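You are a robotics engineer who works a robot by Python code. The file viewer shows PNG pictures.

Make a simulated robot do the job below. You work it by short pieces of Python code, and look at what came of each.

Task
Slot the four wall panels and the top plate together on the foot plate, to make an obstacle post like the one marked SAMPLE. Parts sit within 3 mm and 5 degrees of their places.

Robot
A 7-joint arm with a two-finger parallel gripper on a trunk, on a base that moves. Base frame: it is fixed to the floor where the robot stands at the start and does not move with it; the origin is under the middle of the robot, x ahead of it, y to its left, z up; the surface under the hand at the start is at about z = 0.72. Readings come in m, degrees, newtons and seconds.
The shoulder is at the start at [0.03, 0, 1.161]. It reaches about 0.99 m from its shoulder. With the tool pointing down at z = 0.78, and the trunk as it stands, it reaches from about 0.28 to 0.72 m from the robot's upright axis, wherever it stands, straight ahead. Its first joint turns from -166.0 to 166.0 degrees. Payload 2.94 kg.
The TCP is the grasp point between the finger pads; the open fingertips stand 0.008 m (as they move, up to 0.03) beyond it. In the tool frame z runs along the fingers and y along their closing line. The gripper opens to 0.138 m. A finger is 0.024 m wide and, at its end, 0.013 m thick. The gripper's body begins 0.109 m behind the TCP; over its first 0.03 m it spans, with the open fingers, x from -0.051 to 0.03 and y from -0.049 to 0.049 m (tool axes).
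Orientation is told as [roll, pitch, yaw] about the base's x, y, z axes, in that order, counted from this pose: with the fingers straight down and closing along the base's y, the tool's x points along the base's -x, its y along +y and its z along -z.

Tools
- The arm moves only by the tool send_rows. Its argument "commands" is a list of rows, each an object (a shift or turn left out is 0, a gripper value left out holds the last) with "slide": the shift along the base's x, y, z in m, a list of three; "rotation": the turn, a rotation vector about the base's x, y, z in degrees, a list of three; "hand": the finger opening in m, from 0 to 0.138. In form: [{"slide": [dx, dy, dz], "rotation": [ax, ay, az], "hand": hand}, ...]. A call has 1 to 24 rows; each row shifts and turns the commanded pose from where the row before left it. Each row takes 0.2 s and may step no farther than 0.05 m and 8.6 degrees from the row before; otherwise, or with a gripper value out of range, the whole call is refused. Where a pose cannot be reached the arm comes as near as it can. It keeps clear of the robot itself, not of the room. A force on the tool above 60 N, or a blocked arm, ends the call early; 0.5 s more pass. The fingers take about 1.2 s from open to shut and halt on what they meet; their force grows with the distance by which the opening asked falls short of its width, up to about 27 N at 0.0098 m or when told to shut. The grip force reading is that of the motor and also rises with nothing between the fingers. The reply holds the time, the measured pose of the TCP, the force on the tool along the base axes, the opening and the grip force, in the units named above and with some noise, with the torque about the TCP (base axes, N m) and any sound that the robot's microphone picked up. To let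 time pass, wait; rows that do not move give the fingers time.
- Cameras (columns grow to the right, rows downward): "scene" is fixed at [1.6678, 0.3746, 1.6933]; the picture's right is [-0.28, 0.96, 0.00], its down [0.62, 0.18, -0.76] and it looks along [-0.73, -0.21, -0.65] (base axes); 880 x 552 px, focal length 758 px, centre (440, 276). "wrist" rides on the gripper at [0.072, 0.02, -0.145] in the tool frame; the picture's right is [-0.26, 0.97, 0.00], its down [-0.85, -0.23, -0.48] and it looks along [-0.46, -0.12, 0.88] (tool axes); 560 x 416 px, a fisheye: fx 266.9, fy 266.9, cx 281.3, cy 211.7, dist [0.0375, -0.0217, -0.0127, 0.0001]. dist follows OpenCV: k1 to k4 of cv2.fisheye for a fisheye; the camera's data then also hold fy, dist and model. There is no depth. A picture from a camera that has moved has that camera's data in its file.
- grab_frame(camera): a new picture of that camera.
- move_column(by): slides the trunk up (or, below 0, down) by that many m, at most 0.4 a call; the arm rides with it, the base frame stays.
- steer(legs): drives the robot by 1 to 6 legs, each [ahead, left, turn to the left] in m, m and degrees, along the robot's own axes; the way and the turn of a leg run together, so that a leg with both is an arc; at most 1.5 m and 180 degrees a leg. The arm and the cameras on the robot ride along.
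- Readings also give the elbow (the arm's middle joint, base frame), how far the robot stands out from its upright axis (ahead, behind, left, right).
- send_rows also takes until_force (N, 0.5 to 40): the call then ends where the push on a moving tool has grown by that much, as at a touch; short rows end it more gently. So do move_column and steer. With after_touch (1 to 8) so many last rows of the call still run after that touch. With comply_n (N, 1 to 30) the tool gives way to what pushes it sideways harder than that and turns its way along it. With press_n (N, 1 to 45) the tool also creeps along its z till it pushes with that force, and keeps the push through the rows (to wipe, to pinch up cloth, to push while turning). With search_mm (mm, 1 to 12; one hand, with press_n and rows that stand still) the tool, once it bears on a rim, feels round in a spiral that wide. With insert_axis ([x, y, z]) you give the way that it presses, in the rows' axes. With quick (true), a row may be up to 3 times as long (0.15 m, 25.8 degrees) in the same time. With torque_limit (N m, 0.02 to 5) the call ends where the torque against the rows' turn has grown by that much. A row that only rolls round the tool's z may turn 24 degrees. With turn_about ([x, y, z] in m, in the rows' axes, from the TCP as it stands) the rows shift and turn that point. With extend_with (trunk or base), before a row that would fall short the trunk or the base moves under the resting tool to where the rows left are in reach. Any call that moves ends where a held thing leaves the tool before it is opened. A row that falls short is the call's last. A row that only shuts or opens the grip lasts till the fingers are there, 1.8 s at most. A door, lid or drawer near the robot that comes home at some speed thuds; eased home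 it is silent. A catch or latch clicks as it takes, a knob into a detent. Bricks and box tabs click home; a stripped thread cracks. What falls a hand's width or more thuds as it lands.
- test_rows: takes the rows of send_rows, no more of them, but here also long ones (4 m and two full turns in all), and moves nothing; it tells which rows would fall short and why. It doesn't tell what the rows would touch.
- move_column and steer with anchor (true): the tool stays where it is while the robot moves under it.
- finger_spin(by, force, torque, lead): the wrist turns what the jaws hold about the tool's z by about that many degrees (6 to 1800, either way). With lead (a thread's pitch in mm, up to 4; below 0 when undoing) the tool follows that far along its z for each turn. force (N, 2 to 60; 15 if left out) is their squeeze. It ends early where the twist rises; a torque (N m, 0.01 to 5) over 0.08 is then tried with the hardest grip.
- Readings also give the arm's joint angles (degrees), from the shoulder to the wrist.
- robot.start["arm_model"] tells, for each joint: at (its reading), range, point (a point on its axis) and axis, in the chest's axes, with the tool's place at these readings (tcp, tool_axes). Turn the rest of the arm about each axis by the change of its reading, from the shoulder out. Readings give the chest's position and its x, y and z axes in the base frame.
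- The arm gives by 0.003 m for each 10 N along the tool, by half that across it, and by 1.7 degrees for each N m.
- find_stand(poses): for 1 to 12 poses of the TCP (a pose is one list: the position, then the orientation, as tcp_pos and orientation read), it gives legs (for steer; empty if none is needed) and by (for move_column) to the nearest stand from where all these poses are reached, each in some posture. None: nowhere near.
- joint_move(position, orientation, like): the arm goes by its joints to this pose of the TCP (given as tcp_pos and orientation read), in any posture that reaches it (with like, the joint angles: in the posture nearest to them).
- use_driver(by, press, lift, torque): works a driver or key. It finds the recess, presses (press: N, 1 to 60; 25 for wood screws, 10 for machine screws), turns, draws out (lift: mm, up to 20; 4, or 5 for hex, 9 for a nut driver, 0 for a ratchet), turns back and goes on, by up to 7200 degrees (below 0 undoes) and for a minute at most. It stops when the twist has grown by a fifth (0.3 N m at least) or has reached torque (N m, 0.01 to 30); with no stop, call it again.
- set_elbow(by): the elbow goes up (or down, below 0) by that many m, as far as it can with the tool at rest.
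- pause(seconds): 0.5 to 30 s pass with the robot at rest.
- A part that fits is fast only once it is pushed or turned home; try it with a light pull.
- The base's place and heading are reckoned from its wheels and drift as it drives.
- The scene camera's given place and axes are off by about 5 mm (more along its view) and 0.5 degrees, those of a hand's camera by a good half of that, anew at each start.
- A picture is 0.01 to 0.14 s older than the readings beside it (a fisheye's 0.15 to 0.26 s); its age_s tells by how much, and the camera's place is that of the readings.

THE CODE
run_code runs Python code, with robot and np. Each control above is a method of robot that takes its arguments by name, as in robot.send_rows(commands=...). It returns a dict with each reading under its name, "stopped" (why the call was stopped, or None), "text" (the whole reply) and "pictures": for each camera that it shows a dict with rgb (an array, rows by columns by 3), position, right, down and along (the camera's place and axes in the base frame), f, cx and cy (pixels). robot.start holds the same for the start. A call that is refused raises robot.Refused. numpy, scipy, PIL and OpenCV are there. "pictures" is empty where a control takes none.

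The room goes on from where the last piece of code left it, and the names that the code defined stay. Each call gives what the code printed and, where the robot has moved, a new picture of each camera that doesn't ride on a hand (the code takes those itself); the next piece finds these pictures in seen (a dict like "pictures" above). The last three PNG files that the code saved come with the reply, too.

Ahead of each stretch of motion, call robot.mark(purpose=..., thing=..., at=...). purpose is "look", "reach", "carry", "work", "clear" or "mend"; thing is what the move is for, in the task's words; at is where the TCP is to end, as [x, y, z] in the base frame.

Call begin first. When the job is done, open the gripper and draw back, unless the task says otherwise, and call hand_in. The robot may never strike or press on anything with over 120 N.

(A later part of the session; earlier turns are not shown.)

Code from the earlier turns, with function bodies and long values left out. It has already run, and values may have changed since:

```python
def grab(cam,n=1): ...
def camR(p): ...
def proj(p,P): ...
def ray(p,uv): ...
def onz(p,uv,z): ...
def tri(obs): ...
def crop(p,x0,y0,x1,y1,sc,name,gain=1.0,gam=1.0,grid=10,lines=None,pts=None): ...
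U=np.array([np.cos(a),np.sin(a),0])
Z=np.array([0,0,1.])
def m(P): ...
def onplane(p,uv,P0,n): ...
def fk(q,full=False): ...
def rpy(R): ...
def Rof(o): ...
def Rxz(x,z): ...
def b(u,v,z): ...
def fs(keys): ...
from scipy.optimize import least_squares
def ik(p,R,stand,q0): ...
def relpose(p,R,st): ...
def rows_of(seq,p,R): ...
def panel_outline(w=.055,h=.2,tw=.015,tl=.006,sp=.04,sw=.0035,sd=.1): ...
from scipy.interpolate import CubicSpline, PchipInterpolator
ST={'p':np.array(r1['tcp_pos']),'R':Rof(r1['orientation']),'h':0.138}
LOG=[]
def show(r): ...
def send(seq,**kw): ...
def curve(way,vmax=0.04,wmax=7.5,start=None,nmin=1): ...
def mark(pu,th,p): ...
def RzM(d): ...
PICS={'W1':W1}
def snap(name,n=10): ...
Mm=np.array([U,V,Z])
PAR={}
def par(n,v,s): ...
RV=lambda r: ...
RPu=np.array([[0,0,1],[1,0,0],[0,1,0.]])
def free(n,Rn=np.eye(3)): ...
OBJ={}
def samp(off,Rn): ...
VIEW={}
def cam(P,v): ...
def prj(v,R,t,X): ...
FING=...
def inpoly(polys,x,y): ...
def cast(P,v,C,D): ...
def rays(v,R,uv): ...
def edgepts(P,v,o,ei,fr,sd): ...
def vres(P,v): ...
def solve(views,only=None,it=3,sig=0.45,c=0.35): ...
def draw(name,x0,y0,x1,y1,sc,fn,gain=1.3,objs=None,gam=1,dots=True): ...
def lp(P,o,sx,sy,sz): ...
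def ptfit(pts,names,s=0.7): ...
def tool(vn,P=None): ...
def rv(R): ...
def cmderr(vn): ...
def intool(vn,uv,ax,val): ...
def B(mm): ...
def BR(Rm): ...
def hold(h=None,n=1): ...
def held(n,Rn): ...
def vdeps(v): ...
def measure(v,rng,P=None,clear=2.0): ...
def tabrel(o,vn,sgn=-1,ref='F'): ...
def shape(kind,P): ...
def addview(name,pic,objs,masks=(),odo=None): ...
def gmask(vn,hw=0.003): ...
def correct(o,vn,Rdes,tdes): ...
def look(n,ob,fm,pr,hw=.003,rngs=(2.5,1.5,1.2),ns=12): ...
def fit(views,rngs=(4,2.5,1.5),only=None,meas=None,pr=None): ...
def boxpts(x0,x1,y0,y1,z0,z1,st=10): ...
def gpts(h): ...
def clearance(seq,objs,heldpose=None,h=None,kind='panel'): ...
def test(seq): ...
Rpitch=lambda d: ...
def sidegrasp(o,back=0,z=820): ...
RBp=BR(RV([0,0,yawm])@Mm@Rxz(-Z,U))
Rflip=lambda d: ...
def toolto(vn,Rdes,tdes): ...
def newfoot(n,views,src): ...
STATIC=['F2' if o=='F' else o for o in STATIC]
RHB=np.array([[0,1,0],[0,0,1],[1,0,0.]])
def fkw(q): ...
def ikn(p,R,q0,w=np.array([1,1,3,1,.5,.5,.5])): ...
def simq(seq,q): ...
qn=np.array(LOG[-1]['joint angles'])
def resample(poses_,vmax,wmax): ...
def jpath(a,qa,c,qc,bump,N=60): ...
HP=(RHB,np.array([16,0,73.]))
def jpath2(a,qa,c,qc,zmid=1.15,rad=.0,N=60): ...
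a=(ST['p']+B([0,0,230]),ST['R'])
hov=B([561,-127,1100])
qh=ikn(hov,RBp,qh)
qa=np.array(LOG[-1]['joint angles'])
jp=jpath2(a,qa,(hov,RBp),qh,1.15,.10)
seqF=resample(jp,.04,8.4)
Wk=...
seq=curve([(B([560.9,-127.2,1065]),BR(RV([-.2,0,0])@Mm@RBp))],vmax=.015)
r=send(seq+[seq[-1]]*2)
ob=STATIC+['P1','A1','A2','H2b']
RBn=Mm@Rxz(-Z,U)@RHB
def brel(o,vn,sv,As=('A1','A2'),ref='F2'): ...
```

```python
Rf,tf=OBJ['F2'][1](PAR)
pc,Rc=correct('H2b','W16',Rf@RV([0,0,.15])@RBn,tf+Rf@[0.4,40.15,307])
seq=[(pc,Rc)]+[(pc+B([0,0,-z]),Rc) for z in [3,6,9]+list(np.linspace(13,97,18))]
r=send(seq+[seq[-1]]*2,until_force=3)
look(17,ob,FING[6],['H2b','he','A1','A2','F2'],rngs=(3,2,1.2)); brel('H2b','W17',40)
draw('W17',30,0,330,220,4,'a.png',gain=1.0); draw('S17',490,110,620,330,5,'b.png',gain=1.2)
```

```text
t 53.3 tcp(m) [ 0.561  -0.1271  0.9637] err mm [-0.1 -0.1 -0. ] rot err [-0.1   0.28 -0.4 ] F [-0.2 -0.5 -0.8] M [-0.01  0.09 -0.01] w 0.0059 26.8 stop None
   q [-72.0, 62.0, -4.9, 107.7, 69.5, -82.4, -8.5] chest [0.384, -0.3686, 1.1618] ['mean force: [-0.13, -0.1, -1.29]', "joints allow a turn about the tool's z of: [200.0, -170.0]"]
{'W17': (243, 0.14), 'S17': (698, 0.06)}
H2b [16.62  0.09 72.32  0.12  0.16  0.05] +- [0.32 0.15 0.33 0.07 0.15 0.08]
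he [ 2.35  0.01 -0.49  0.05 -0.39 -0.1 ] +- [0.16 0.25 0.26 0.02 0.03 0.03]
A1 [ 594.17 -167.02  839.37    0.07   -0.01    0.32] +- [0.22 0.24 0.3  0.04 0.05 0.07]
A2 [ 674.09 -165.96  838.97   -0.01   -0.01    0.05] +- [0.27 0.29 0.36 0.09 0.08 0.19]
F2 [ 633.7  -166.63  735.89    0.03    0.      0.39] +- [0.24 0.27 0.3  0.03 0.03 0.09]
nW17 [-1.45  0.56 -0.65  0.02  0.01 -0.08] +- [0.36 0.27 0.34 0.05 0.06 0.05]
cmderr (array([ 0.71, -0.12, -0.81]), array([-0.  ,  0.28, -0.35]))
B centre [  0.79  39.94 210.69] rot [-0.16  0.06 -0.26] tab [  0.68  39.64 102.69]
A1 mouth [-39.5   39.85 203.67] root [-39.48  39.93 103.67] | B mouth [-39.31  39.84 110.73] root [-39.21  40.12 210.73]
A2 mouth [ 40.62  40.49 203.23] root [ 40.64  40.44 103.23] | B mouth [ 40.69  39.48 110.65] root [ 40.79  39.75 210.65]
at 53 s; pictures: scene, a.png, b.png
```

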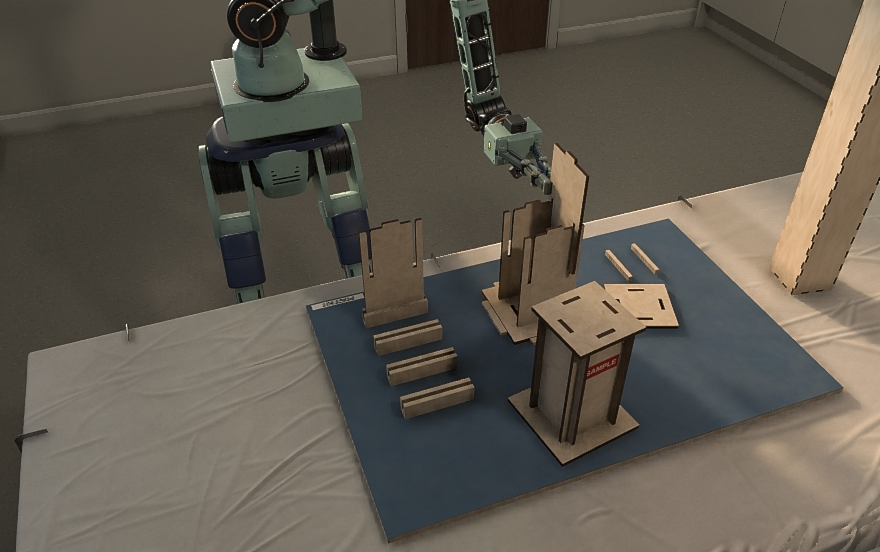

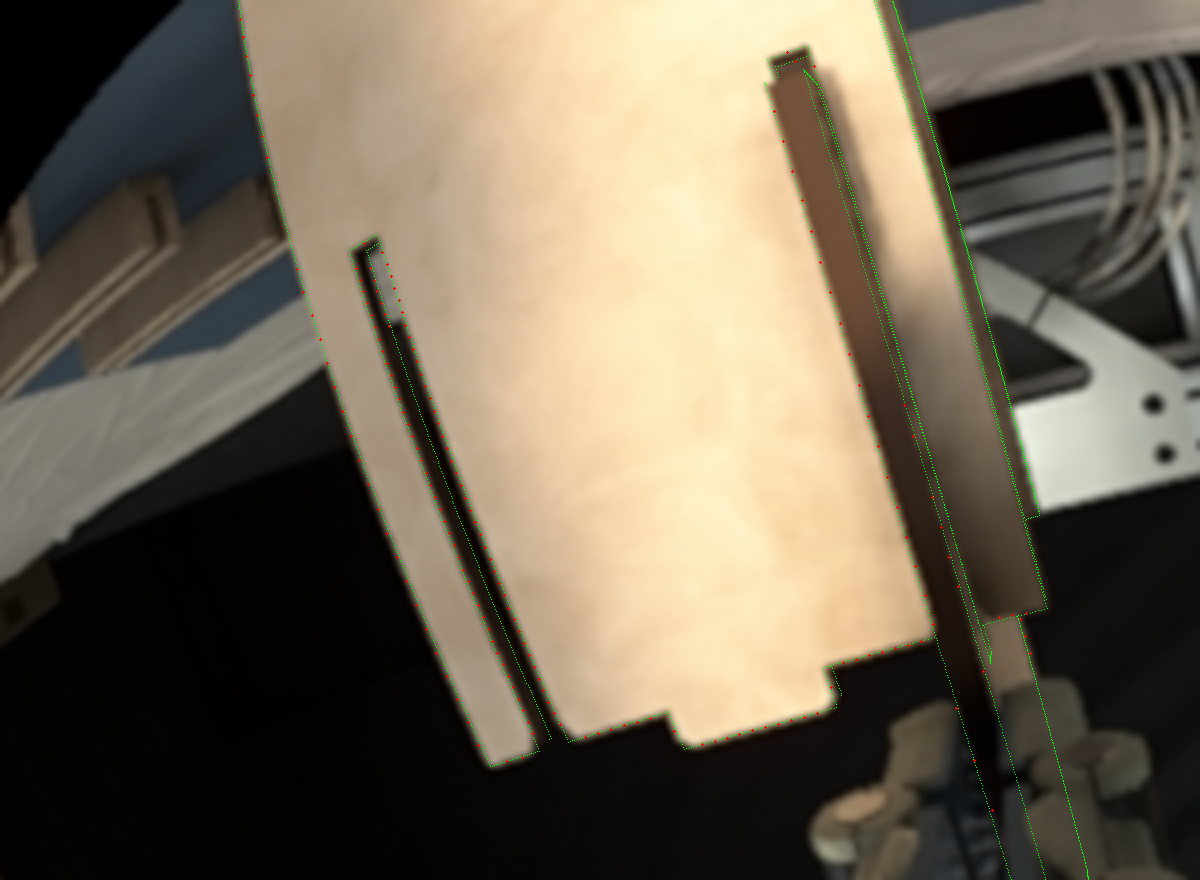

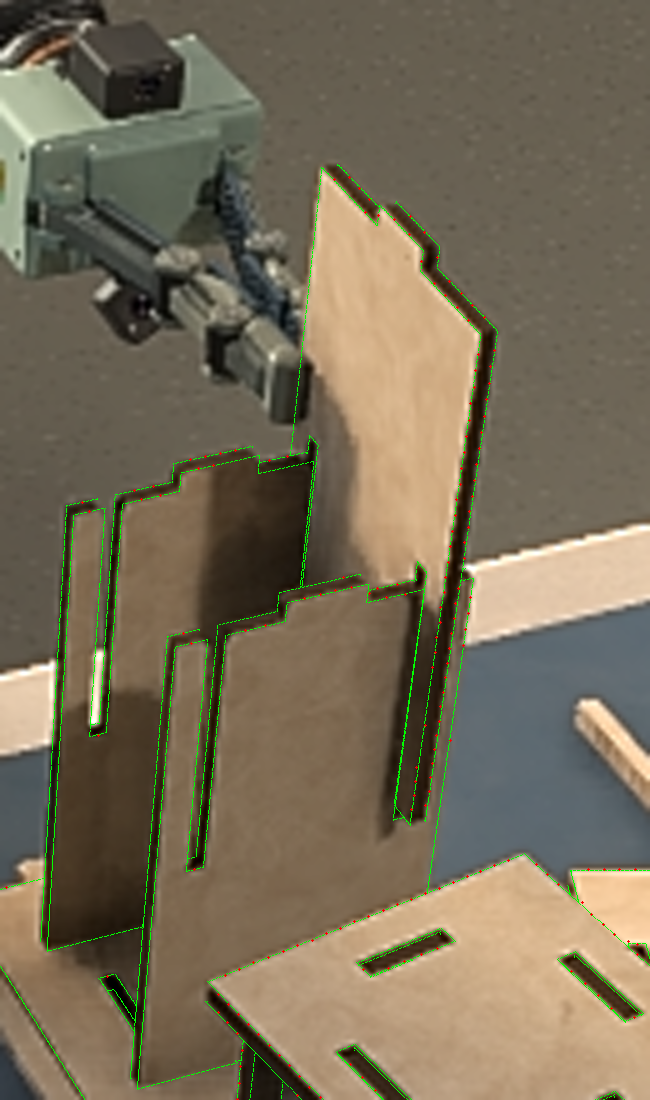

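```python
Rf,tf=OBJ['F2'][1](PAR)
pc,Rc=correct('H2b','W17',Rf@RV([0,0,.1])@RBn,tf+Rf@[0.45,40.15,207.5])
seq=[(pc,Rc)]+[(pc+B([0,0,-z]),Rc) for z in [2.5,5,7.5,10,13]+list(np.linspace(17.5,92,16))]
r=send(seq+[seq[-1]]*2,until_force=3.5)
look(18,ob,FING[6],['H2b','he','A1','A2','F2'],rngs=(3,2,1.2)); brel('H2b','W18',40)
draw('W18',30,0,400,340,3,'a.png',gain=1.0); draw('S18',470,160,620,350,5,'b.png',gain=1.2)
```

```text
t 58.3 tcp(m) [ 0.5611 -0.1277  0.868 ] err mm [ 0.3 -0.4 -0.5] rot err [-0.02 -0.25 -0.16] F [-0.9 -0.7 -1.1] M [-0.    0.11  0.  ] w 0.0059 26.6 stop None
   q [-71.5, 77.1, -4.3, 97.2, 69.3, -84.7, -3.9] chest [0.384, -0.3686, 1.1618] ['mean force: [0.1, -0.18, -0.48]', "joints allow a turn about the tool's z of: [200.0, -170.0]"]
{'W18': (310, 0.12), 'S18': (631, 0.05)}
H2b [16.77  0.04 72.24  0.16  0.1   0.04] +- [0.31 0.15 0.32 0.07 0.14 0.07]
he [ 2.33 -0.11 -0.56  0.04 -0.39 -0.13] +- [0.16 0.24 0.24 0.02 0.02 0.03]
A1 [ 594.01 -167.    839.49    0.03    0.02    0.36] +- [0.22 0.23 0.29 0.04 0.05 0.07]
A2 [ 674.   -165.82  839.11    0.     -0.01    0.05] +- [0.27 0.29 0.34 0.09 0.07 0.18]
F2 [ 633.57 -166.47  735.89    0.02    0.01    0.44] +- [0.23 0.26 0.3  0.03 0.03 0.09]
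nW18 [ 0.27 -0.84 -0.94  0.   -0.04 -0.15] +- [0.31 0.25 0.32 0.04 0.05 0.05]
cmderr (array([ 0.49,  0.49, -1.75]), array([ 0.13, -0.1 , -0.22]))
B centre [  0.42  40.71 114.83] rot [ 0.12 -0.45  0.15] tab [ 1.28 40.94  6.84]
A1 mouth [-39.49  39.8  203.7 ] root [-39.52  39.82 103.7 ] | B mouth [-38.78  40.82  14.52] root [-39.58  40.6  114.52]
A2 mouth [ 40.67  40.42 203.31] root [ 40.7   40.38 103.31] | B mouth [41.21 41.03 15.16] root [ 40.42  40.81 115.15]
at 58 s; pictures: scene, a.png, b.png
```

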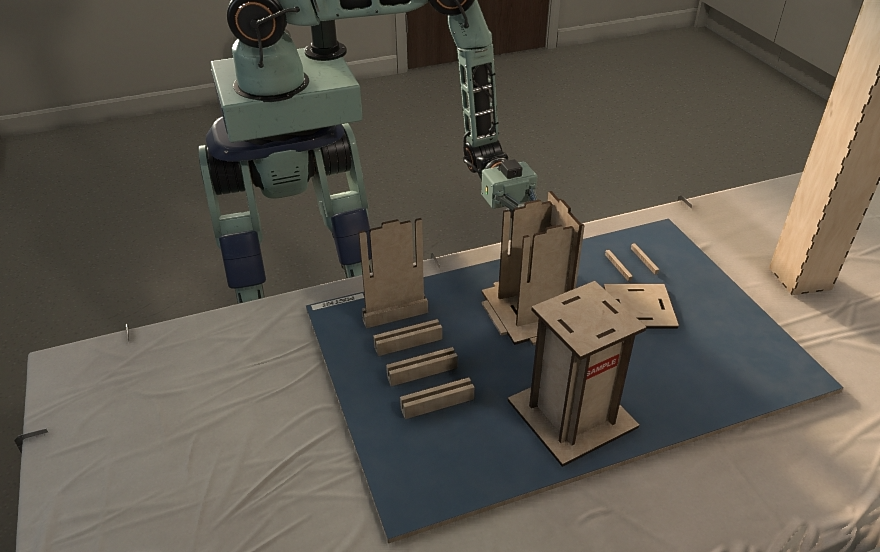

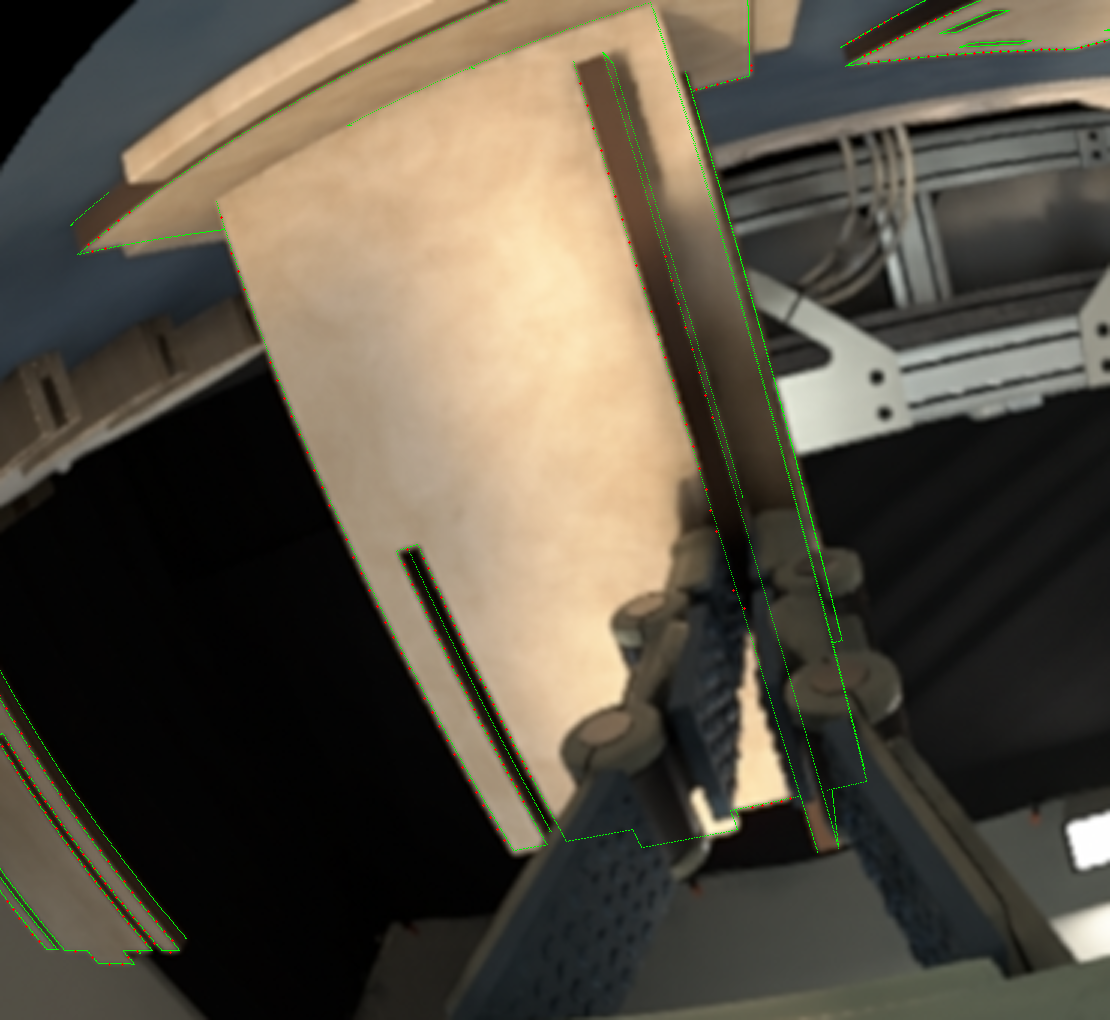

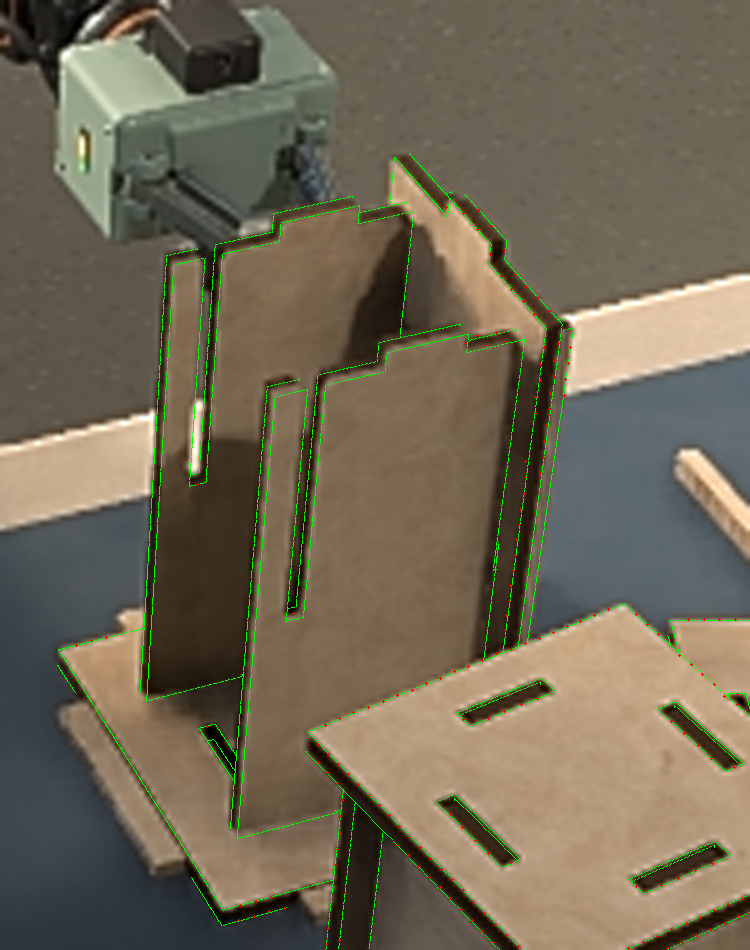

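```python
Rf,tf=OBJ['F2'][1](PAR)
pc,Rc=correct('H2b','W18',Rf@RV([0,-.05,.1])@RBn,tf+Rf@[0.3,40.15,114.0])
seq=[(pc,Rc)]+[(pc+B([0,0,-z]),Rc) for z in np.linspace(1.2,11.5,8)]
r=send(seq+[seq[-1]]*2,until_force=3)
look(19,ob,FING[6],['H2b','A1','A2','F2'],rngs=(3,2,1.2)); brel('H2b','W19',40)
crop(PICS['W19'],30,0,400,340,3,'a.png',gain=1.0,grid=0); crop(PICS['S19'],470,160,620,350,5,'b.png',gain=1.2,grid=0)
```

```text
t 60.9 tcp(m) [ 0.562  -0.1272  0.8566] err mm [ 1.2  0.6 -0. ] rot err [ 0.33 -0.01 -0.21] F [0.7 0.3 0.1] M [-0.02  0.    0.02] w 0.0059 26.3 stop stopped in row 10: the force on the tool changed by as much as was asked; the commanded pose now lies on the row's line, as far along as the tool got
   q [-71.2, 78.3, -4.0, 96.1, 69.2, -84.4, -3.7] chest [0.384, -0.3687, 1.1618] ["joints allow a turn about the tool's z of: [200.0, -170.0]", "stopped in row 10: the force on the tool changed by as much as was asked; the commanded pose now lies on the row's line, as far along as the tool got"]
{'W19': (330, 0.11), 'S19': (629, 0.05)}
H2b [16.82  0.03 72.2   0.16  0.05  0.01] +- [0.3  0.15 0.32 0.07 0.14 0.07]
A1 [ 593.89 -167.    839.63    0.01    0.03    0.38] +- [0.21 0.22 0.28 0.03 0.05 0.06]
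A2 [ 673.88 -165.76  839.26    0.01   -0.02    0.09] +- [0.26 0.28 0.33 0.09 0.07 0.18]
F2 [ 633.49 -166.38  735.89    0.02    0.01    0.45] +- [0.22 0.25 0.3  0.03 0.03 0.08]
nW19 [ 0.79  0.38 -1.6  -0.04  0.05 -0.  ] +- [0.29 0.23 0.29 0.04 0.05 0.04]
cmderr (array([-0.2 , -0.03, -0.15]), array([0.1 , 0.04, 0.05]))
B centre [  0.78  40.28 103.7 ] rot [0.28 0.03 0.13] tab [ 0.72 40.82 -4.3 ]
A1 mouth [-39.51  39.77 203.68] root [-39.56  39.74 103.68] | B mouth [-39.28  40.68   3.73] root [-39.22  40.19 103.72]
A2 mouth [ 40.6   40.37 203.33] root [ 40.64  40.34 103.33] | B mouth [40.72 40.87  3.68] root [ 40.78  40.38 103.68]
at 61 s; pictures: scene, a.png, b.png
```

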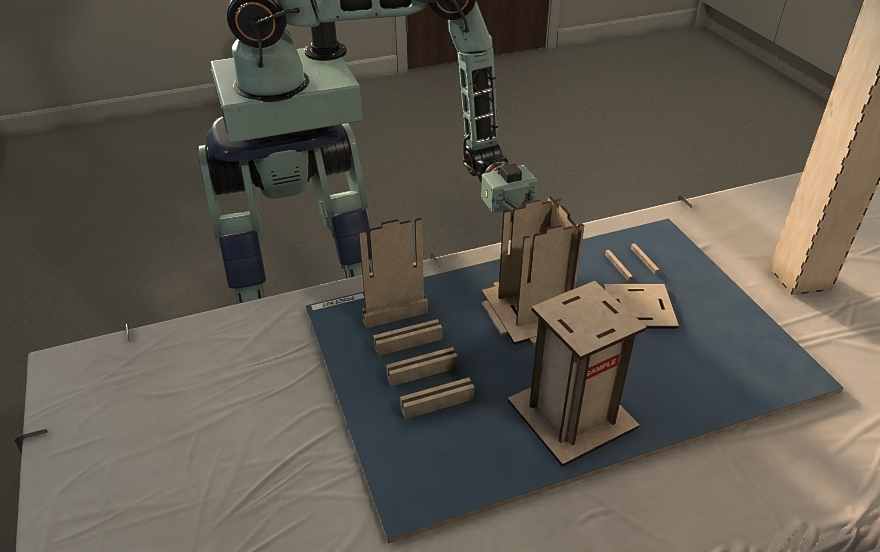

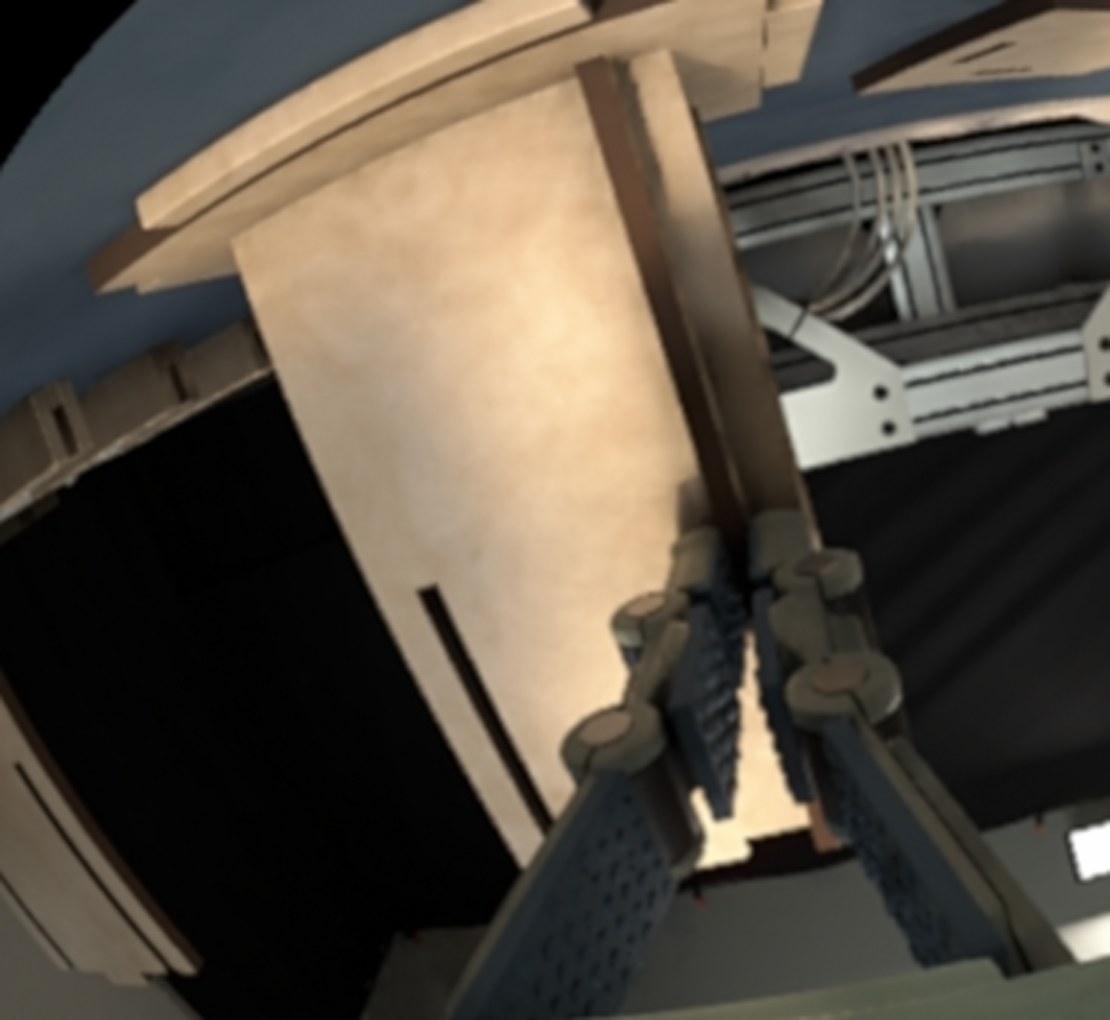

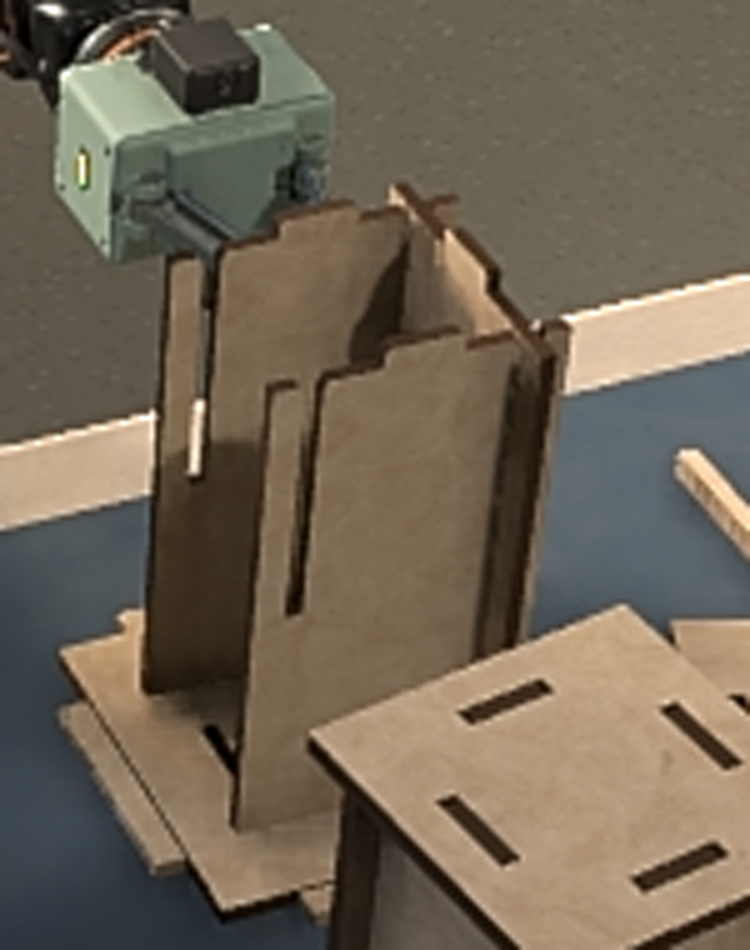

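```python
ST['R']=Rc.copy(); ST['p']=np.r_[pc[:2],ST['p'][2]+0.0005]
R_,t_=OBJ['H2b'][1](PAR,VIEW['W19']); par('B1',np.r_[t_,0,0,.5],[1,1,1,1,.3,1]); OBJ['B1']=('panel',free('B1',RBn),['B1'])
def jpath3(a,qa,c,qc,tgt,N=60,js=(0,1,3)):
    fa,fc=fkw(qa),fkw(qc); js=list(js); nj=len(js)
    def Q(x,s):
        q=qa+(qc-qa)*s
        for k in range(3): q[js]+=np.sin((k+1)*np.pi*s)*x[nj*k:nj*k+nj]
        return q
    def f(x): return np.r_[np.concatenate([(m(fkw(Q(x,s))[0])-tgt(s))*[1,.6,1] for s in np.linspace(.05,.95,13)]),x*2e-4]
    x=least_squares(f,np.zeros(3*nj)).x; out=[]
    for s in np.linspace(0,1,N):
        p_,R_=fkw(Q(x,s)); out.append((p_+(1-s)*(a[0]-fa[0])+s*(c[0]-fc[0]),RV((1-s)*rv(a[1]@fa[1].T)+s*rv(c[1]@fc[1].T))@R_))
    return out
qn=np.array(LOG[-1]['joint angles'])
a=(ST['p']+B([-35,0,5]),ST['R']); qa=ikn(*a,qn)
Rs1=BR(RV([0,-.2,-.1])@Mm@Rpitch(90))
pre=sidegrasp('P1',32,825.3)+B([-1,1.2,0]); qc=ikn(pre,Rs1,[38,90,10,70,55,92,28]); print(qa.round(0),qc.round(0))
tg=PchipInterpolator([0,.25,.5,.78,1],[m(a[0]),[.49,-.23,.88],[.47,-.36,.88],[.50,-.51,.855],m(pre)])
jp=jpath3(a,qa,(pre,Rs1),qc,tg)
for x in jp[::6]: print(m(x[0]).round(3),m(x[1][:,2]).round(2))
seqR=resample(jp,.04,8.4); print(len(seqR))
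clearance(seqR,['A1','A2','B1','P1','ST','R1'],h=.022)
print(simq(seqR,qa)[::2].round(0)); r=test([a]+seqR)
```

```text
[-75.  77.  -4.  99.  73. -86.  -2.] [37. 89. 10. 71. 51. 95. 22.]
[ 0.526 -0.128  0.862] [1.   0.02 0.  ]
[ 0.52  -0.164  0.869] [ 0.94 -0.   -0.34]
[ 0.495 -0.21   0.875] [ 0.79 -0.01 -0.62]
[ 0.475 -0.254  0.883] [ 0.59  0.02 -0.81]
[ 0.473 -0.306  0.886] [ 0.38  0.08 -0.92]
[ 0.477 -0.373  0.88 ] [ 0.18  0.19 -0.97]
[ 0.475 -0.438  0.867] [ 0.05  0.4  -0.92]
[ 0.482 -0.482  0.859] [ 0.04  0.67 -0.74]
[ 0.512 -0.511  0.854] [ 0.11  0.87 -0.48]
[ 0.549 -0.524  0.842] [ 0.1   0.97 -0.2 ]
26
B1:21 B1:21 B1:30 A1:48 A1:60 A1:71 A1:79 A1:87 P1:93 P1:86 P1:72 P1:57 P1:50 P1:45 P1:35 P1:43 P1:50 P1:52 P1:49 P1:42 P1:35 P1:23 P1:21 P1:22 P1:22 P1:21
[[-75.  74.  -3. 103.  73. -82.  -2.]
 [-72.  60.  -3. 116.  71. -65.   1.]
 [-68.  48.  -4. 127.  69. -49.   3.]
 [-61.  37.  -4. 134.  67. -33.   6.]
 [-51.  29.  -5. 137.  62. -17.  11.]
 [-37.  26.  -4. 138.  45.  -4.  27.]
 [ -8.  27.  12. 137.  30.   4.  40.]
 [  9.  30.  15. 135.  48.  14.  23.]
 [ 21.  36.  15. 132.  51.  25.  20.]
 [ 32.  44.  14. 126.  52.  38.  19.]
 [ 40.  54.  13. 116.  52.  52.  20.]
 [ 43.  68.  12. 100.  51.  69.  21.]
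 [ 40.  85.  13.  77.  49.  89.  23.]]
every row is in reach
at 61 s; pictures: scene
```

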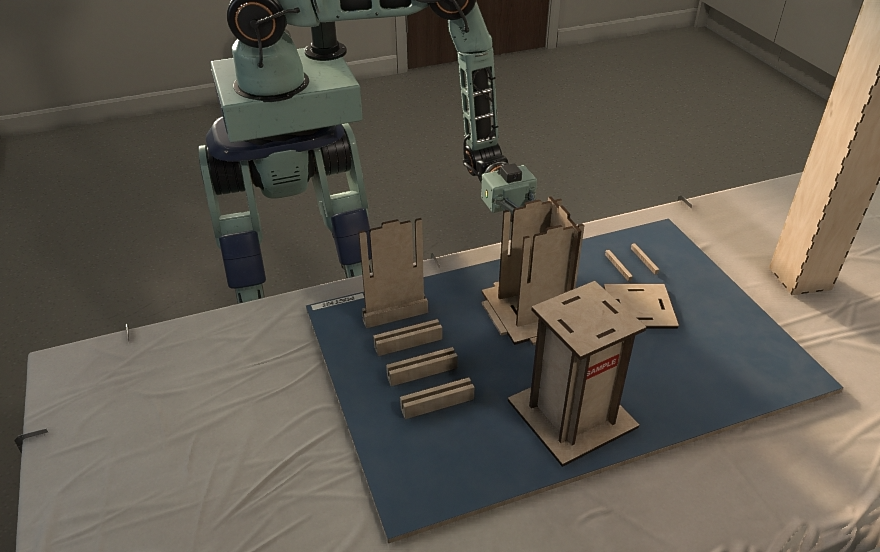

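```python
mark('clear','wall panel',seqR[3][0])
r=send(hold(0.02)+[(ST['p']+(a[0]-ST['p'])*s,ST['R']) for s in (.25,.6,1)]+seqR[:4])
mark('reach','wall panel',sidegrasp('P1',-2,824))
r=send(seqR[4:]+[seqR[-1]]*2)
ob=STATIC+['P1','A1','A2','B1']
# the standing walls may have shifted a little: give them fresh poses from here on
for n in ('A1','A2'):
    par(n+'b',PAR[n],[.5,.5,.3,.1,.3,.5]); OBJ[n+'b']=('panel',free(n+'b',RPu),[n+'b'])
ob=STATIC+['P1','A1b','A2b','B1']
look(20,ob,FING[14],['P1','A1b','A2b','B1','he'],hw=.01,rngs=(4,2.5,1.2))
Rt,tt=tool('W20'); R_,t_=OBJ['P1'][1](PAR); print(R_.T@(tt-t_),rv(Rt@(Mm@Rpitch(90)).T))
draw('W20',60,0,500,340,2,'a.png',gain=1.5)
```

```text
t 63.4 tcp(m) [ 0.5084 -0.1844  0.8719] err mm [-0.8  0.9  0.3] rot err [ 0.11  0.04 -0.13] F [0.3 0.  0.2] M [-0.03 -0.    0.  ] w 0.0201 0.2 stop None
   q [-62.1, 53.9, 5.5, 121.7, 68.0, -63.8, -0.9] chest [0.3837, -0.3685, 1.1617] ["joints allow a turn about the tool's z of: [210.0, -180.0]"]
t 68.4 tcp(m) [ 0.5651 -0.52    0.8252] err mm [ 0.2  1.8 -0.1] rot err [0.39 0.27 0.32] F [-0.3  0.1  0.1] M [-0.02  0.03  0.  ] w 0.0201 0.2 stop None
   q [30.1, 88.5, 0.0, 69.9, 60.4, 101.4, 18.7] chest [0.3839, -0.3688, 1.1617] ['mean force: [0.17, 0.55, 0.11]', "joints allow a turn about the tool's z of: [150.0, -230.0]"]
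{'W20': (421, 0.1), 'S20': (654, 0.05)}
P1 [ 565.36 -416.5   840.54    0.01    0.01    0.31] +- [0.19 0.21 0.21 0.04 0.04 0.04]
A1b [ 593.7  -166.96  839.56    0.      0.     -0.05] +- [0.34 0.48 0.25 0.1  0.19 0.31]
A2b [ 673.09 -165.75  839.39    0.01    0.14   -0.4 ] +- [0.29 0.41 0.25 0.1  0.11 0.28]
B1 [ 634.03 -126.25  839.41   -0.03   -0.04    0.6 ] +- [0.34 0.66 0.38 0.4  0.17 0.43]
he [ 2.38 -0.19 -0.54  0.04 -0.4  -0.13] +- [0.15 0.22 0.22 0.02 0.02 0.02]
nW20 [ 0.53  0.59 -0.54 -0.05 -0.    0.09] +- [0.22 0.41 0.41 0.05 0.04 0.05]
cmderr (array([ 0.48,  1.99, -0.19]), array([0.19, 0.35, 0.39]))
[-103.2831  -15.4046   -0.5199] [0.1863 0.1525 0.2894]
at 68 s; pictures: scene, a.png
```

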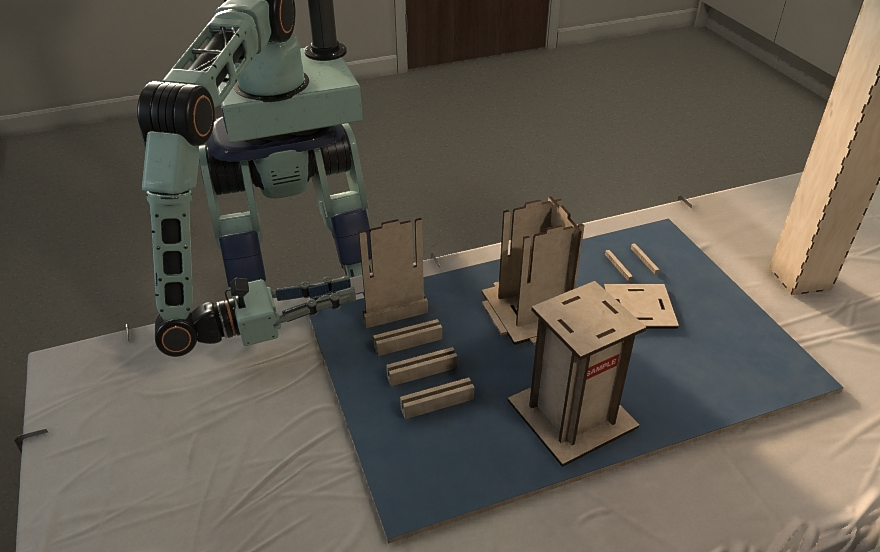

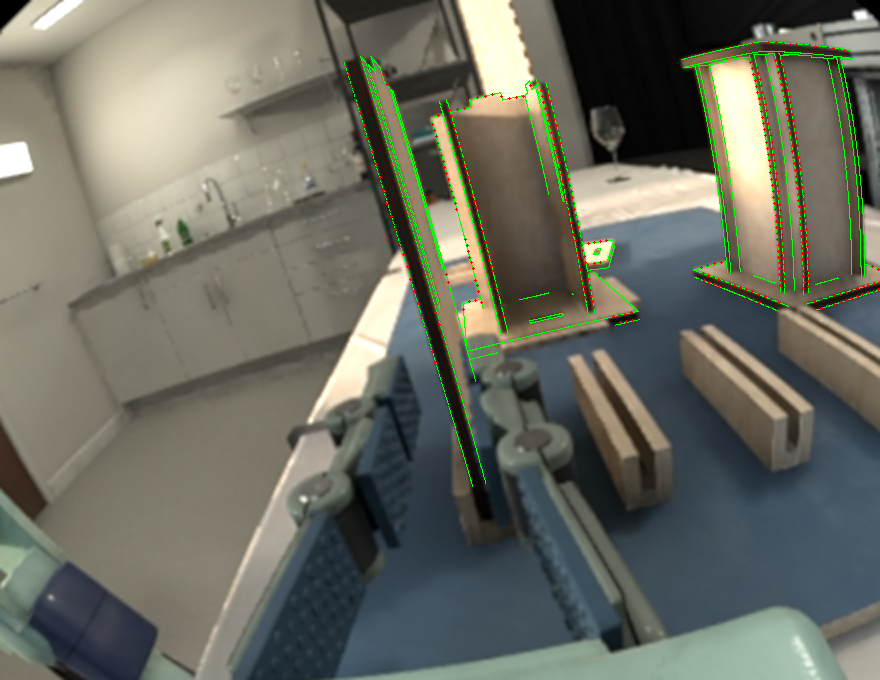

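```python
print(PAR['H2'],PAR['H2b'])
pc,Rc=toolto('W20',Mm@Rpitch(90),t_+R_@[-72.2,-16,0])
mark('reach','wall panel',pc)
seq=curve([(pc,Rc,0.016)],vmax=.014); r=send(seq+[seq[-1]]*2)
look(21,ob,FING[14],['P1'],hw=.008)
Rt,tt=tool('W21'); R_,t_=OBJ['P1'][1](PAR); e=R_.T@(tt-t_); print(e,rv(Rt@(Mm@Rpitch(90)).T))
if np.abs(e-[-72.3,-16,0]).max()<4:
    pc,Rc=toolto('W21',Mm@Rpitch(90),t_+R_@[-72.3,e[1],0])
    r=send([(pc,Rc),(pc,Rc,0.0),(pc,Rc,0.0)])
    par('H1',[16,0,72.3,0,0,0],[3,.3,3,.3,.7,.3]); OBJ['H1']=('panel',held('H1',RHB),['H1'])
    ob=STATIC+['A1b','A2b','B1','H1']
    look(22,ob,FING[6],['H1','H2'],rngs=(3,2,1.2))
    crop(PICS['S22'],328,258,398,318,12,'b.png',gain=1.8)
```

```text
[16.4261  0.0539 72.3338  0.0937  0.0415  0.0217] [16.7928  0.0751 72.2504  0.1655  0.0518  0.019 ]
t 69.6 tcp(m) [ 0.5667 -0.4907  0.8256] err mm [ 1.4 -0.   0.9] rot err [-0.02  0.57  0.01] F [-0.  -0.2 -1.3] M [-0.01  0.01 -0.01] w 0.0166 0.0 stop None
   q [27.4, 86.9, 0.2, 74.6, 62.9, 98.3, 16.7] chest [0.384, -0.3687, 1.1622] ['mean force: [-0.28, 0.2, -0.29]', "joints allow a turn about the tool's z of: [160.0, -230.0]"]
{'W21': (437, 0.1), 'S21': (650, 0.05)}
P1 [ 565.39 -416.48  840.56    0.01   -0.01    0.3 ] +- [0.18 0.21 0.2  0.04 0.03 0.04]
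nW21 [-0.3  -0.14  0.03 -0.07  0.03 -0.01] +- [0.19 0.35 0.39 0.05 0.04 0.04]
cmderr (array([ 0.91,  0.96, -0.01]), array([-0.05,  0.65, -0.02]))
[-73.2513 -15.8481   0.4047] [-0.2354  0.2961 -0.4051]
t 70.5 tcp(m) [ 0.566  -0.4885  0.825 ] err mm [1.1 1.3 0.3] rot err [-0.03  0.25  0.21] F [-0.   0.5 -0.2] M [-0.02  0.02 -0.01] w 0.0058 26.5 stop None
   q [27.3, 87.2, 0.3, 74.1, 62.6, 98.6, 16.3] chest [0.384, -0.3687, 1.1622] ['mean force: [-0.2, 0.28, 0.29]', "joints allow a turn about the tool's z of: [160.0, -230.0]"]
{'W22': (433, 0.1), 'S22': (650, 0.05)}
H1 [15.75  0.21 71.93  0.03  0.08  0.11] +- [0.47 0.2  0.4  0.18 0.2  0.1 ]
H2 [16.42  0.04 72.28  0.09  0.03  0.02] +- [0.38 0.18 0.31 0.16 0.18 0.11]
nW22 [ 1.36 -0.33 -0.45 -0.06  0.01 -0.07] +- [0.3  0.33 0.39 0.05 0.04 0.05]
cmderr (array([0.62, 1.21, 0.03]), array([-0.06,  0.29,  0.07]))
at 71 s; pictures: scene, b.png
```

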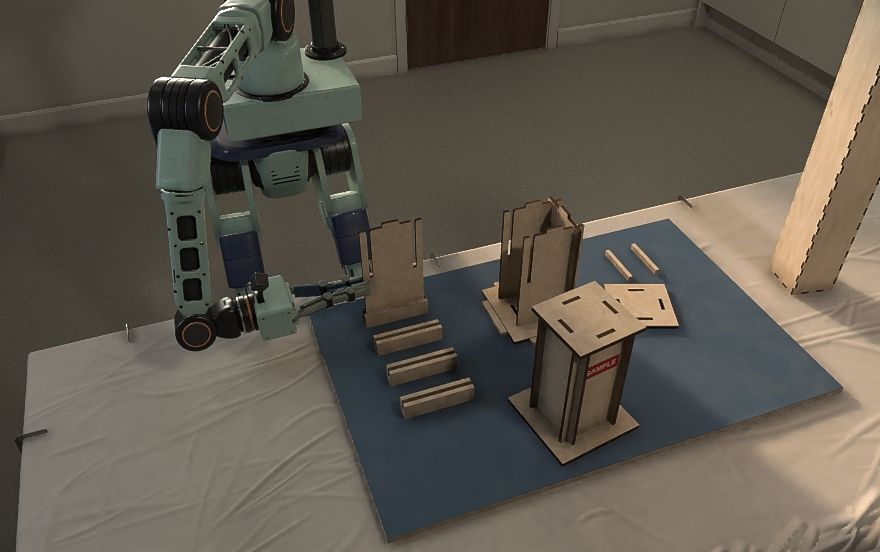

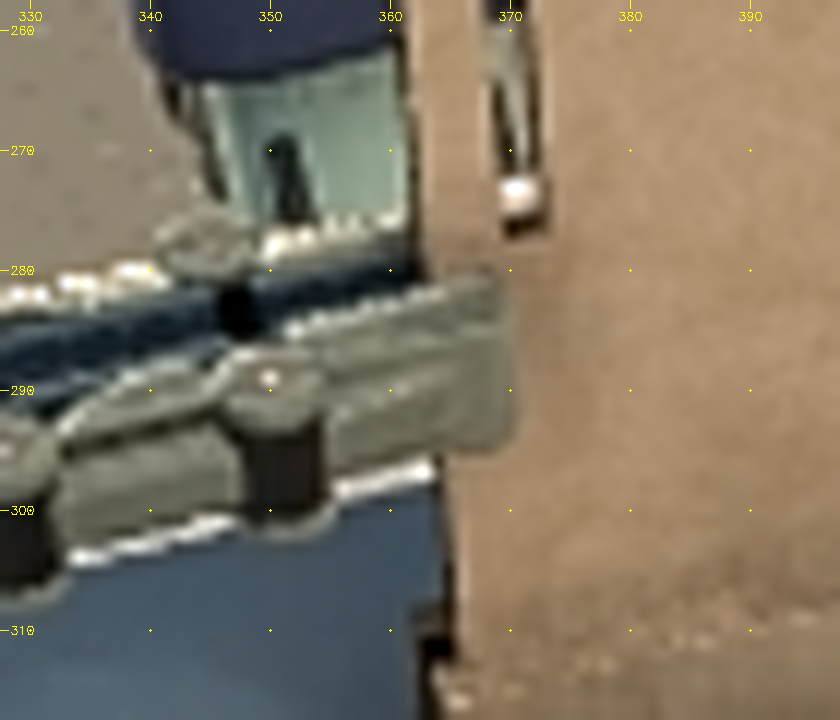

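```python
qn=np.array(LOG[-1]['joint angles'])
a=(ST['p']+B([0,0,215]),ST['R']); qa=simq(curve([a]),qn)[-1]
hov=B([561.7,-207,1100]); qh=ikn(hov,RBp,[-66,36,-2,128,66,-82,-12])
jp=jpath2(a,qa,(hov,RBp),qh,1.14,.10); seqF=resample(jp,.04,8.4); print(len(seqF))
clearance(seqF,['A1','A2','B1','ST','R1'],HP,h=.006)
print(simq(seqF,qa)[::3].round(0)); r=test([a]+seqF+[(B([561.7,-207,855]),RBp)])
if 'every row' in r['text']:
    mark('carry','wall panel',B([561.7,-207,857]))
    seq=curve([(ST['p']+B([0,0,40]),ST['R'])],vmax=.012)[:-1]; seq+=curve([a],vmax=.03,start=seq[-1][:2]+(0,))
    r=send(seq)
```

```text
23
A1:135 A1:124 A1:115 A1:108 A1:105 A2:104 A2:100 A2:99 A2:100 A2:100 A2:98 A2:90 A2:79 A2:72 A2:66 A2:61 A2:57 A2:53 A2:49 A2:42 A2:36 A2:34 A2:35
[[ 26.  53.   0.  99.  64.  99.  23.]
 [ 18.  36.   1. 105.  64.  81.  20.]
 [  8.  22.   2. 110.  63.  61.  16.]
 [ -3.  13.   2. 114.  63.  36.  11.]
 [-16.   9.   4. 120.  60.   6.   8.]
 [-31.   8.   4. 128.  64. -26.  -2.]
 [-44.  17.   6. 132.  63. -56.  -7.]
 [-55.  33.   6. 130.  61. -82. -13.]]
every row is in reach
t 73.2 tcp(m) [ 0.5656 -0.4899  1.0386] err mm [ 0.8 -0.2 -1.1] rot err [-0.09  0.25  0.1 ] F [-0.   0.1 -1.5] M [-0.03 -0.    0.03] w 0.0058 26.1 stop None
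   q [27.9, 55.8, 0.9, 97.2, 63.7, 101.9, 23.9] chest [0.3844, -0.3675, 1.1616] ["joints allow a turn about the tool's z of: [150.0, -270.0]"]
at 73 s; pictures: scene
```

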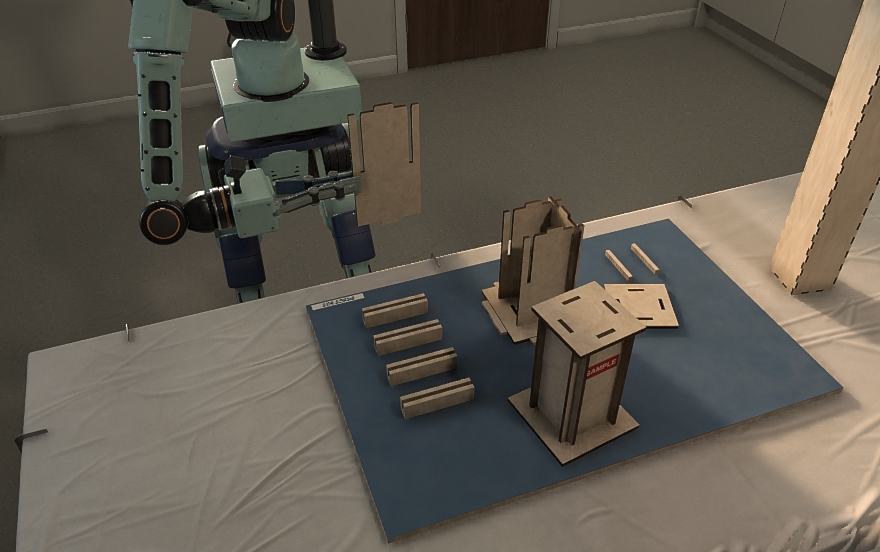

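```python
r=test(seqF+[(B([561.7,-207,855]),RBp)])
if 'every row' in r['text']:
    r=send(seqF)
    if not r['stopped'] and r['gripper_width']>.004 and np.linalg.norm(np.array(r['tcp_pos'])-hov)<.005:
        seq=curve([(B([561.9,-206.5,1065]),BR(RV([-.2,-.2,0])@Mm@RBp))],vmax=.015); r=send(seq+[seq[-1]]*2)
        par('H1b',PAR['H1'],[.5,.3,.5,.2,.4,.2]); OBJ['H1b']=('panel',held('H1b',RHB),['H1b'])
        ob=STATIC+['A1b','A2b','B1','H1b']
        look(23,ob,FING[6],['H1b','A1b','A2b','F2'],rngs=(3,2,1.2)); brel('H1b','W23',-40,('A1b','A2b'))
        draw('W23',150,0,450,200,4,'a.png',gain=1.0); draw('S23',470,70,600,300,5,'b.png',gain=1.2)
```

```text
every row is in reach
t 78.4 tcp(m) [ 0.5636 -0.2067  1.0994] err mm [ 1.9  0.3 -0.6] rot err [ 0.26 -0.15  0.22] F [ 0.3 -0.4 -1.3] M [-0.02  0.02  0.04] w 0.0058 26.4 stop None
   q [-71.3, 36.9, -9.6, 129.7, 64.0, -78.8, -9.6] chest [0.3837, -0.3669, 1.1613] ["joints allow a turn about the tool's z of: [190.0, -170.0]"]
t 79.9 tcp(m) [ 0.563  -0.2064  1.0661] err mm [1.1 0.1 1.1] rot err [ 0.33 -0.07  0.02] F [-0.6  0.2 -0.7] M [-0.    0.05  0.01] w 0.0058 26.4 stop None
   q [-70.9, 43.0, -9.0, 128.1, 64.0, -80.7, -5.4] chest [0.3836, -0.3668, 1.1613] ['mean force: [0.08, -0.15, -0.65]', "joints allow a turn about the tool's z of: [200.0, -170.0]"]
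{'W23': (163, 0.15), 'S23': (678, 0.05)}
H1b [15.92  0.07 71.44  0.18  0.11  0.06] +- [0.36 0.14 0.41 0.09 0.21 0.09]
A1b [ 593.63 -166.87  839.56   -0.01   -0.06   -0.22] +- [0.26 0.44 0.19 0.08 0.11 0.21]
A2b [ 673.01 -165.63  839.46    0.      0.08   -0.5 ] +- [0.23 0.26 0.21 0.09 0.07 0.2 ]
F2 [ 633.7  -166.4   735.89    0.03    0.01    0.42] +- [0.19 0.22 0.3  0.03 0.03 0.08]
nW23 [-1.17  0.31 -1.84  0.11  0.14  0.07] +- [0.42 0.27 0.28 0.05 0.05 0.05]
cmderr (array([ 1.15,  0.14, -1.41]), array([0.46, 0.1 , 0.  ]))
B centre [  0.49 -39.18 311.63] rot [ 0.29  0.   -0.22] tab [  0.49 -38.64 203.63]
A1b mouth [-40.63 -40.05 203.4 ] root [-40.52 -40.12 103.4 ] | B mouth [-39.51 -38.52 211.64] root [-39.51 -39.02 311.63]
A2b mouth [ 38.79 -39.41 203.29] root [ 38.67 -39.46 103.29] | B mouth [ 40.49 -38.83 211.63] root [ 40.49 -39.33 311.63]
at 80 s; pictures: scene, a.png, b.png
```

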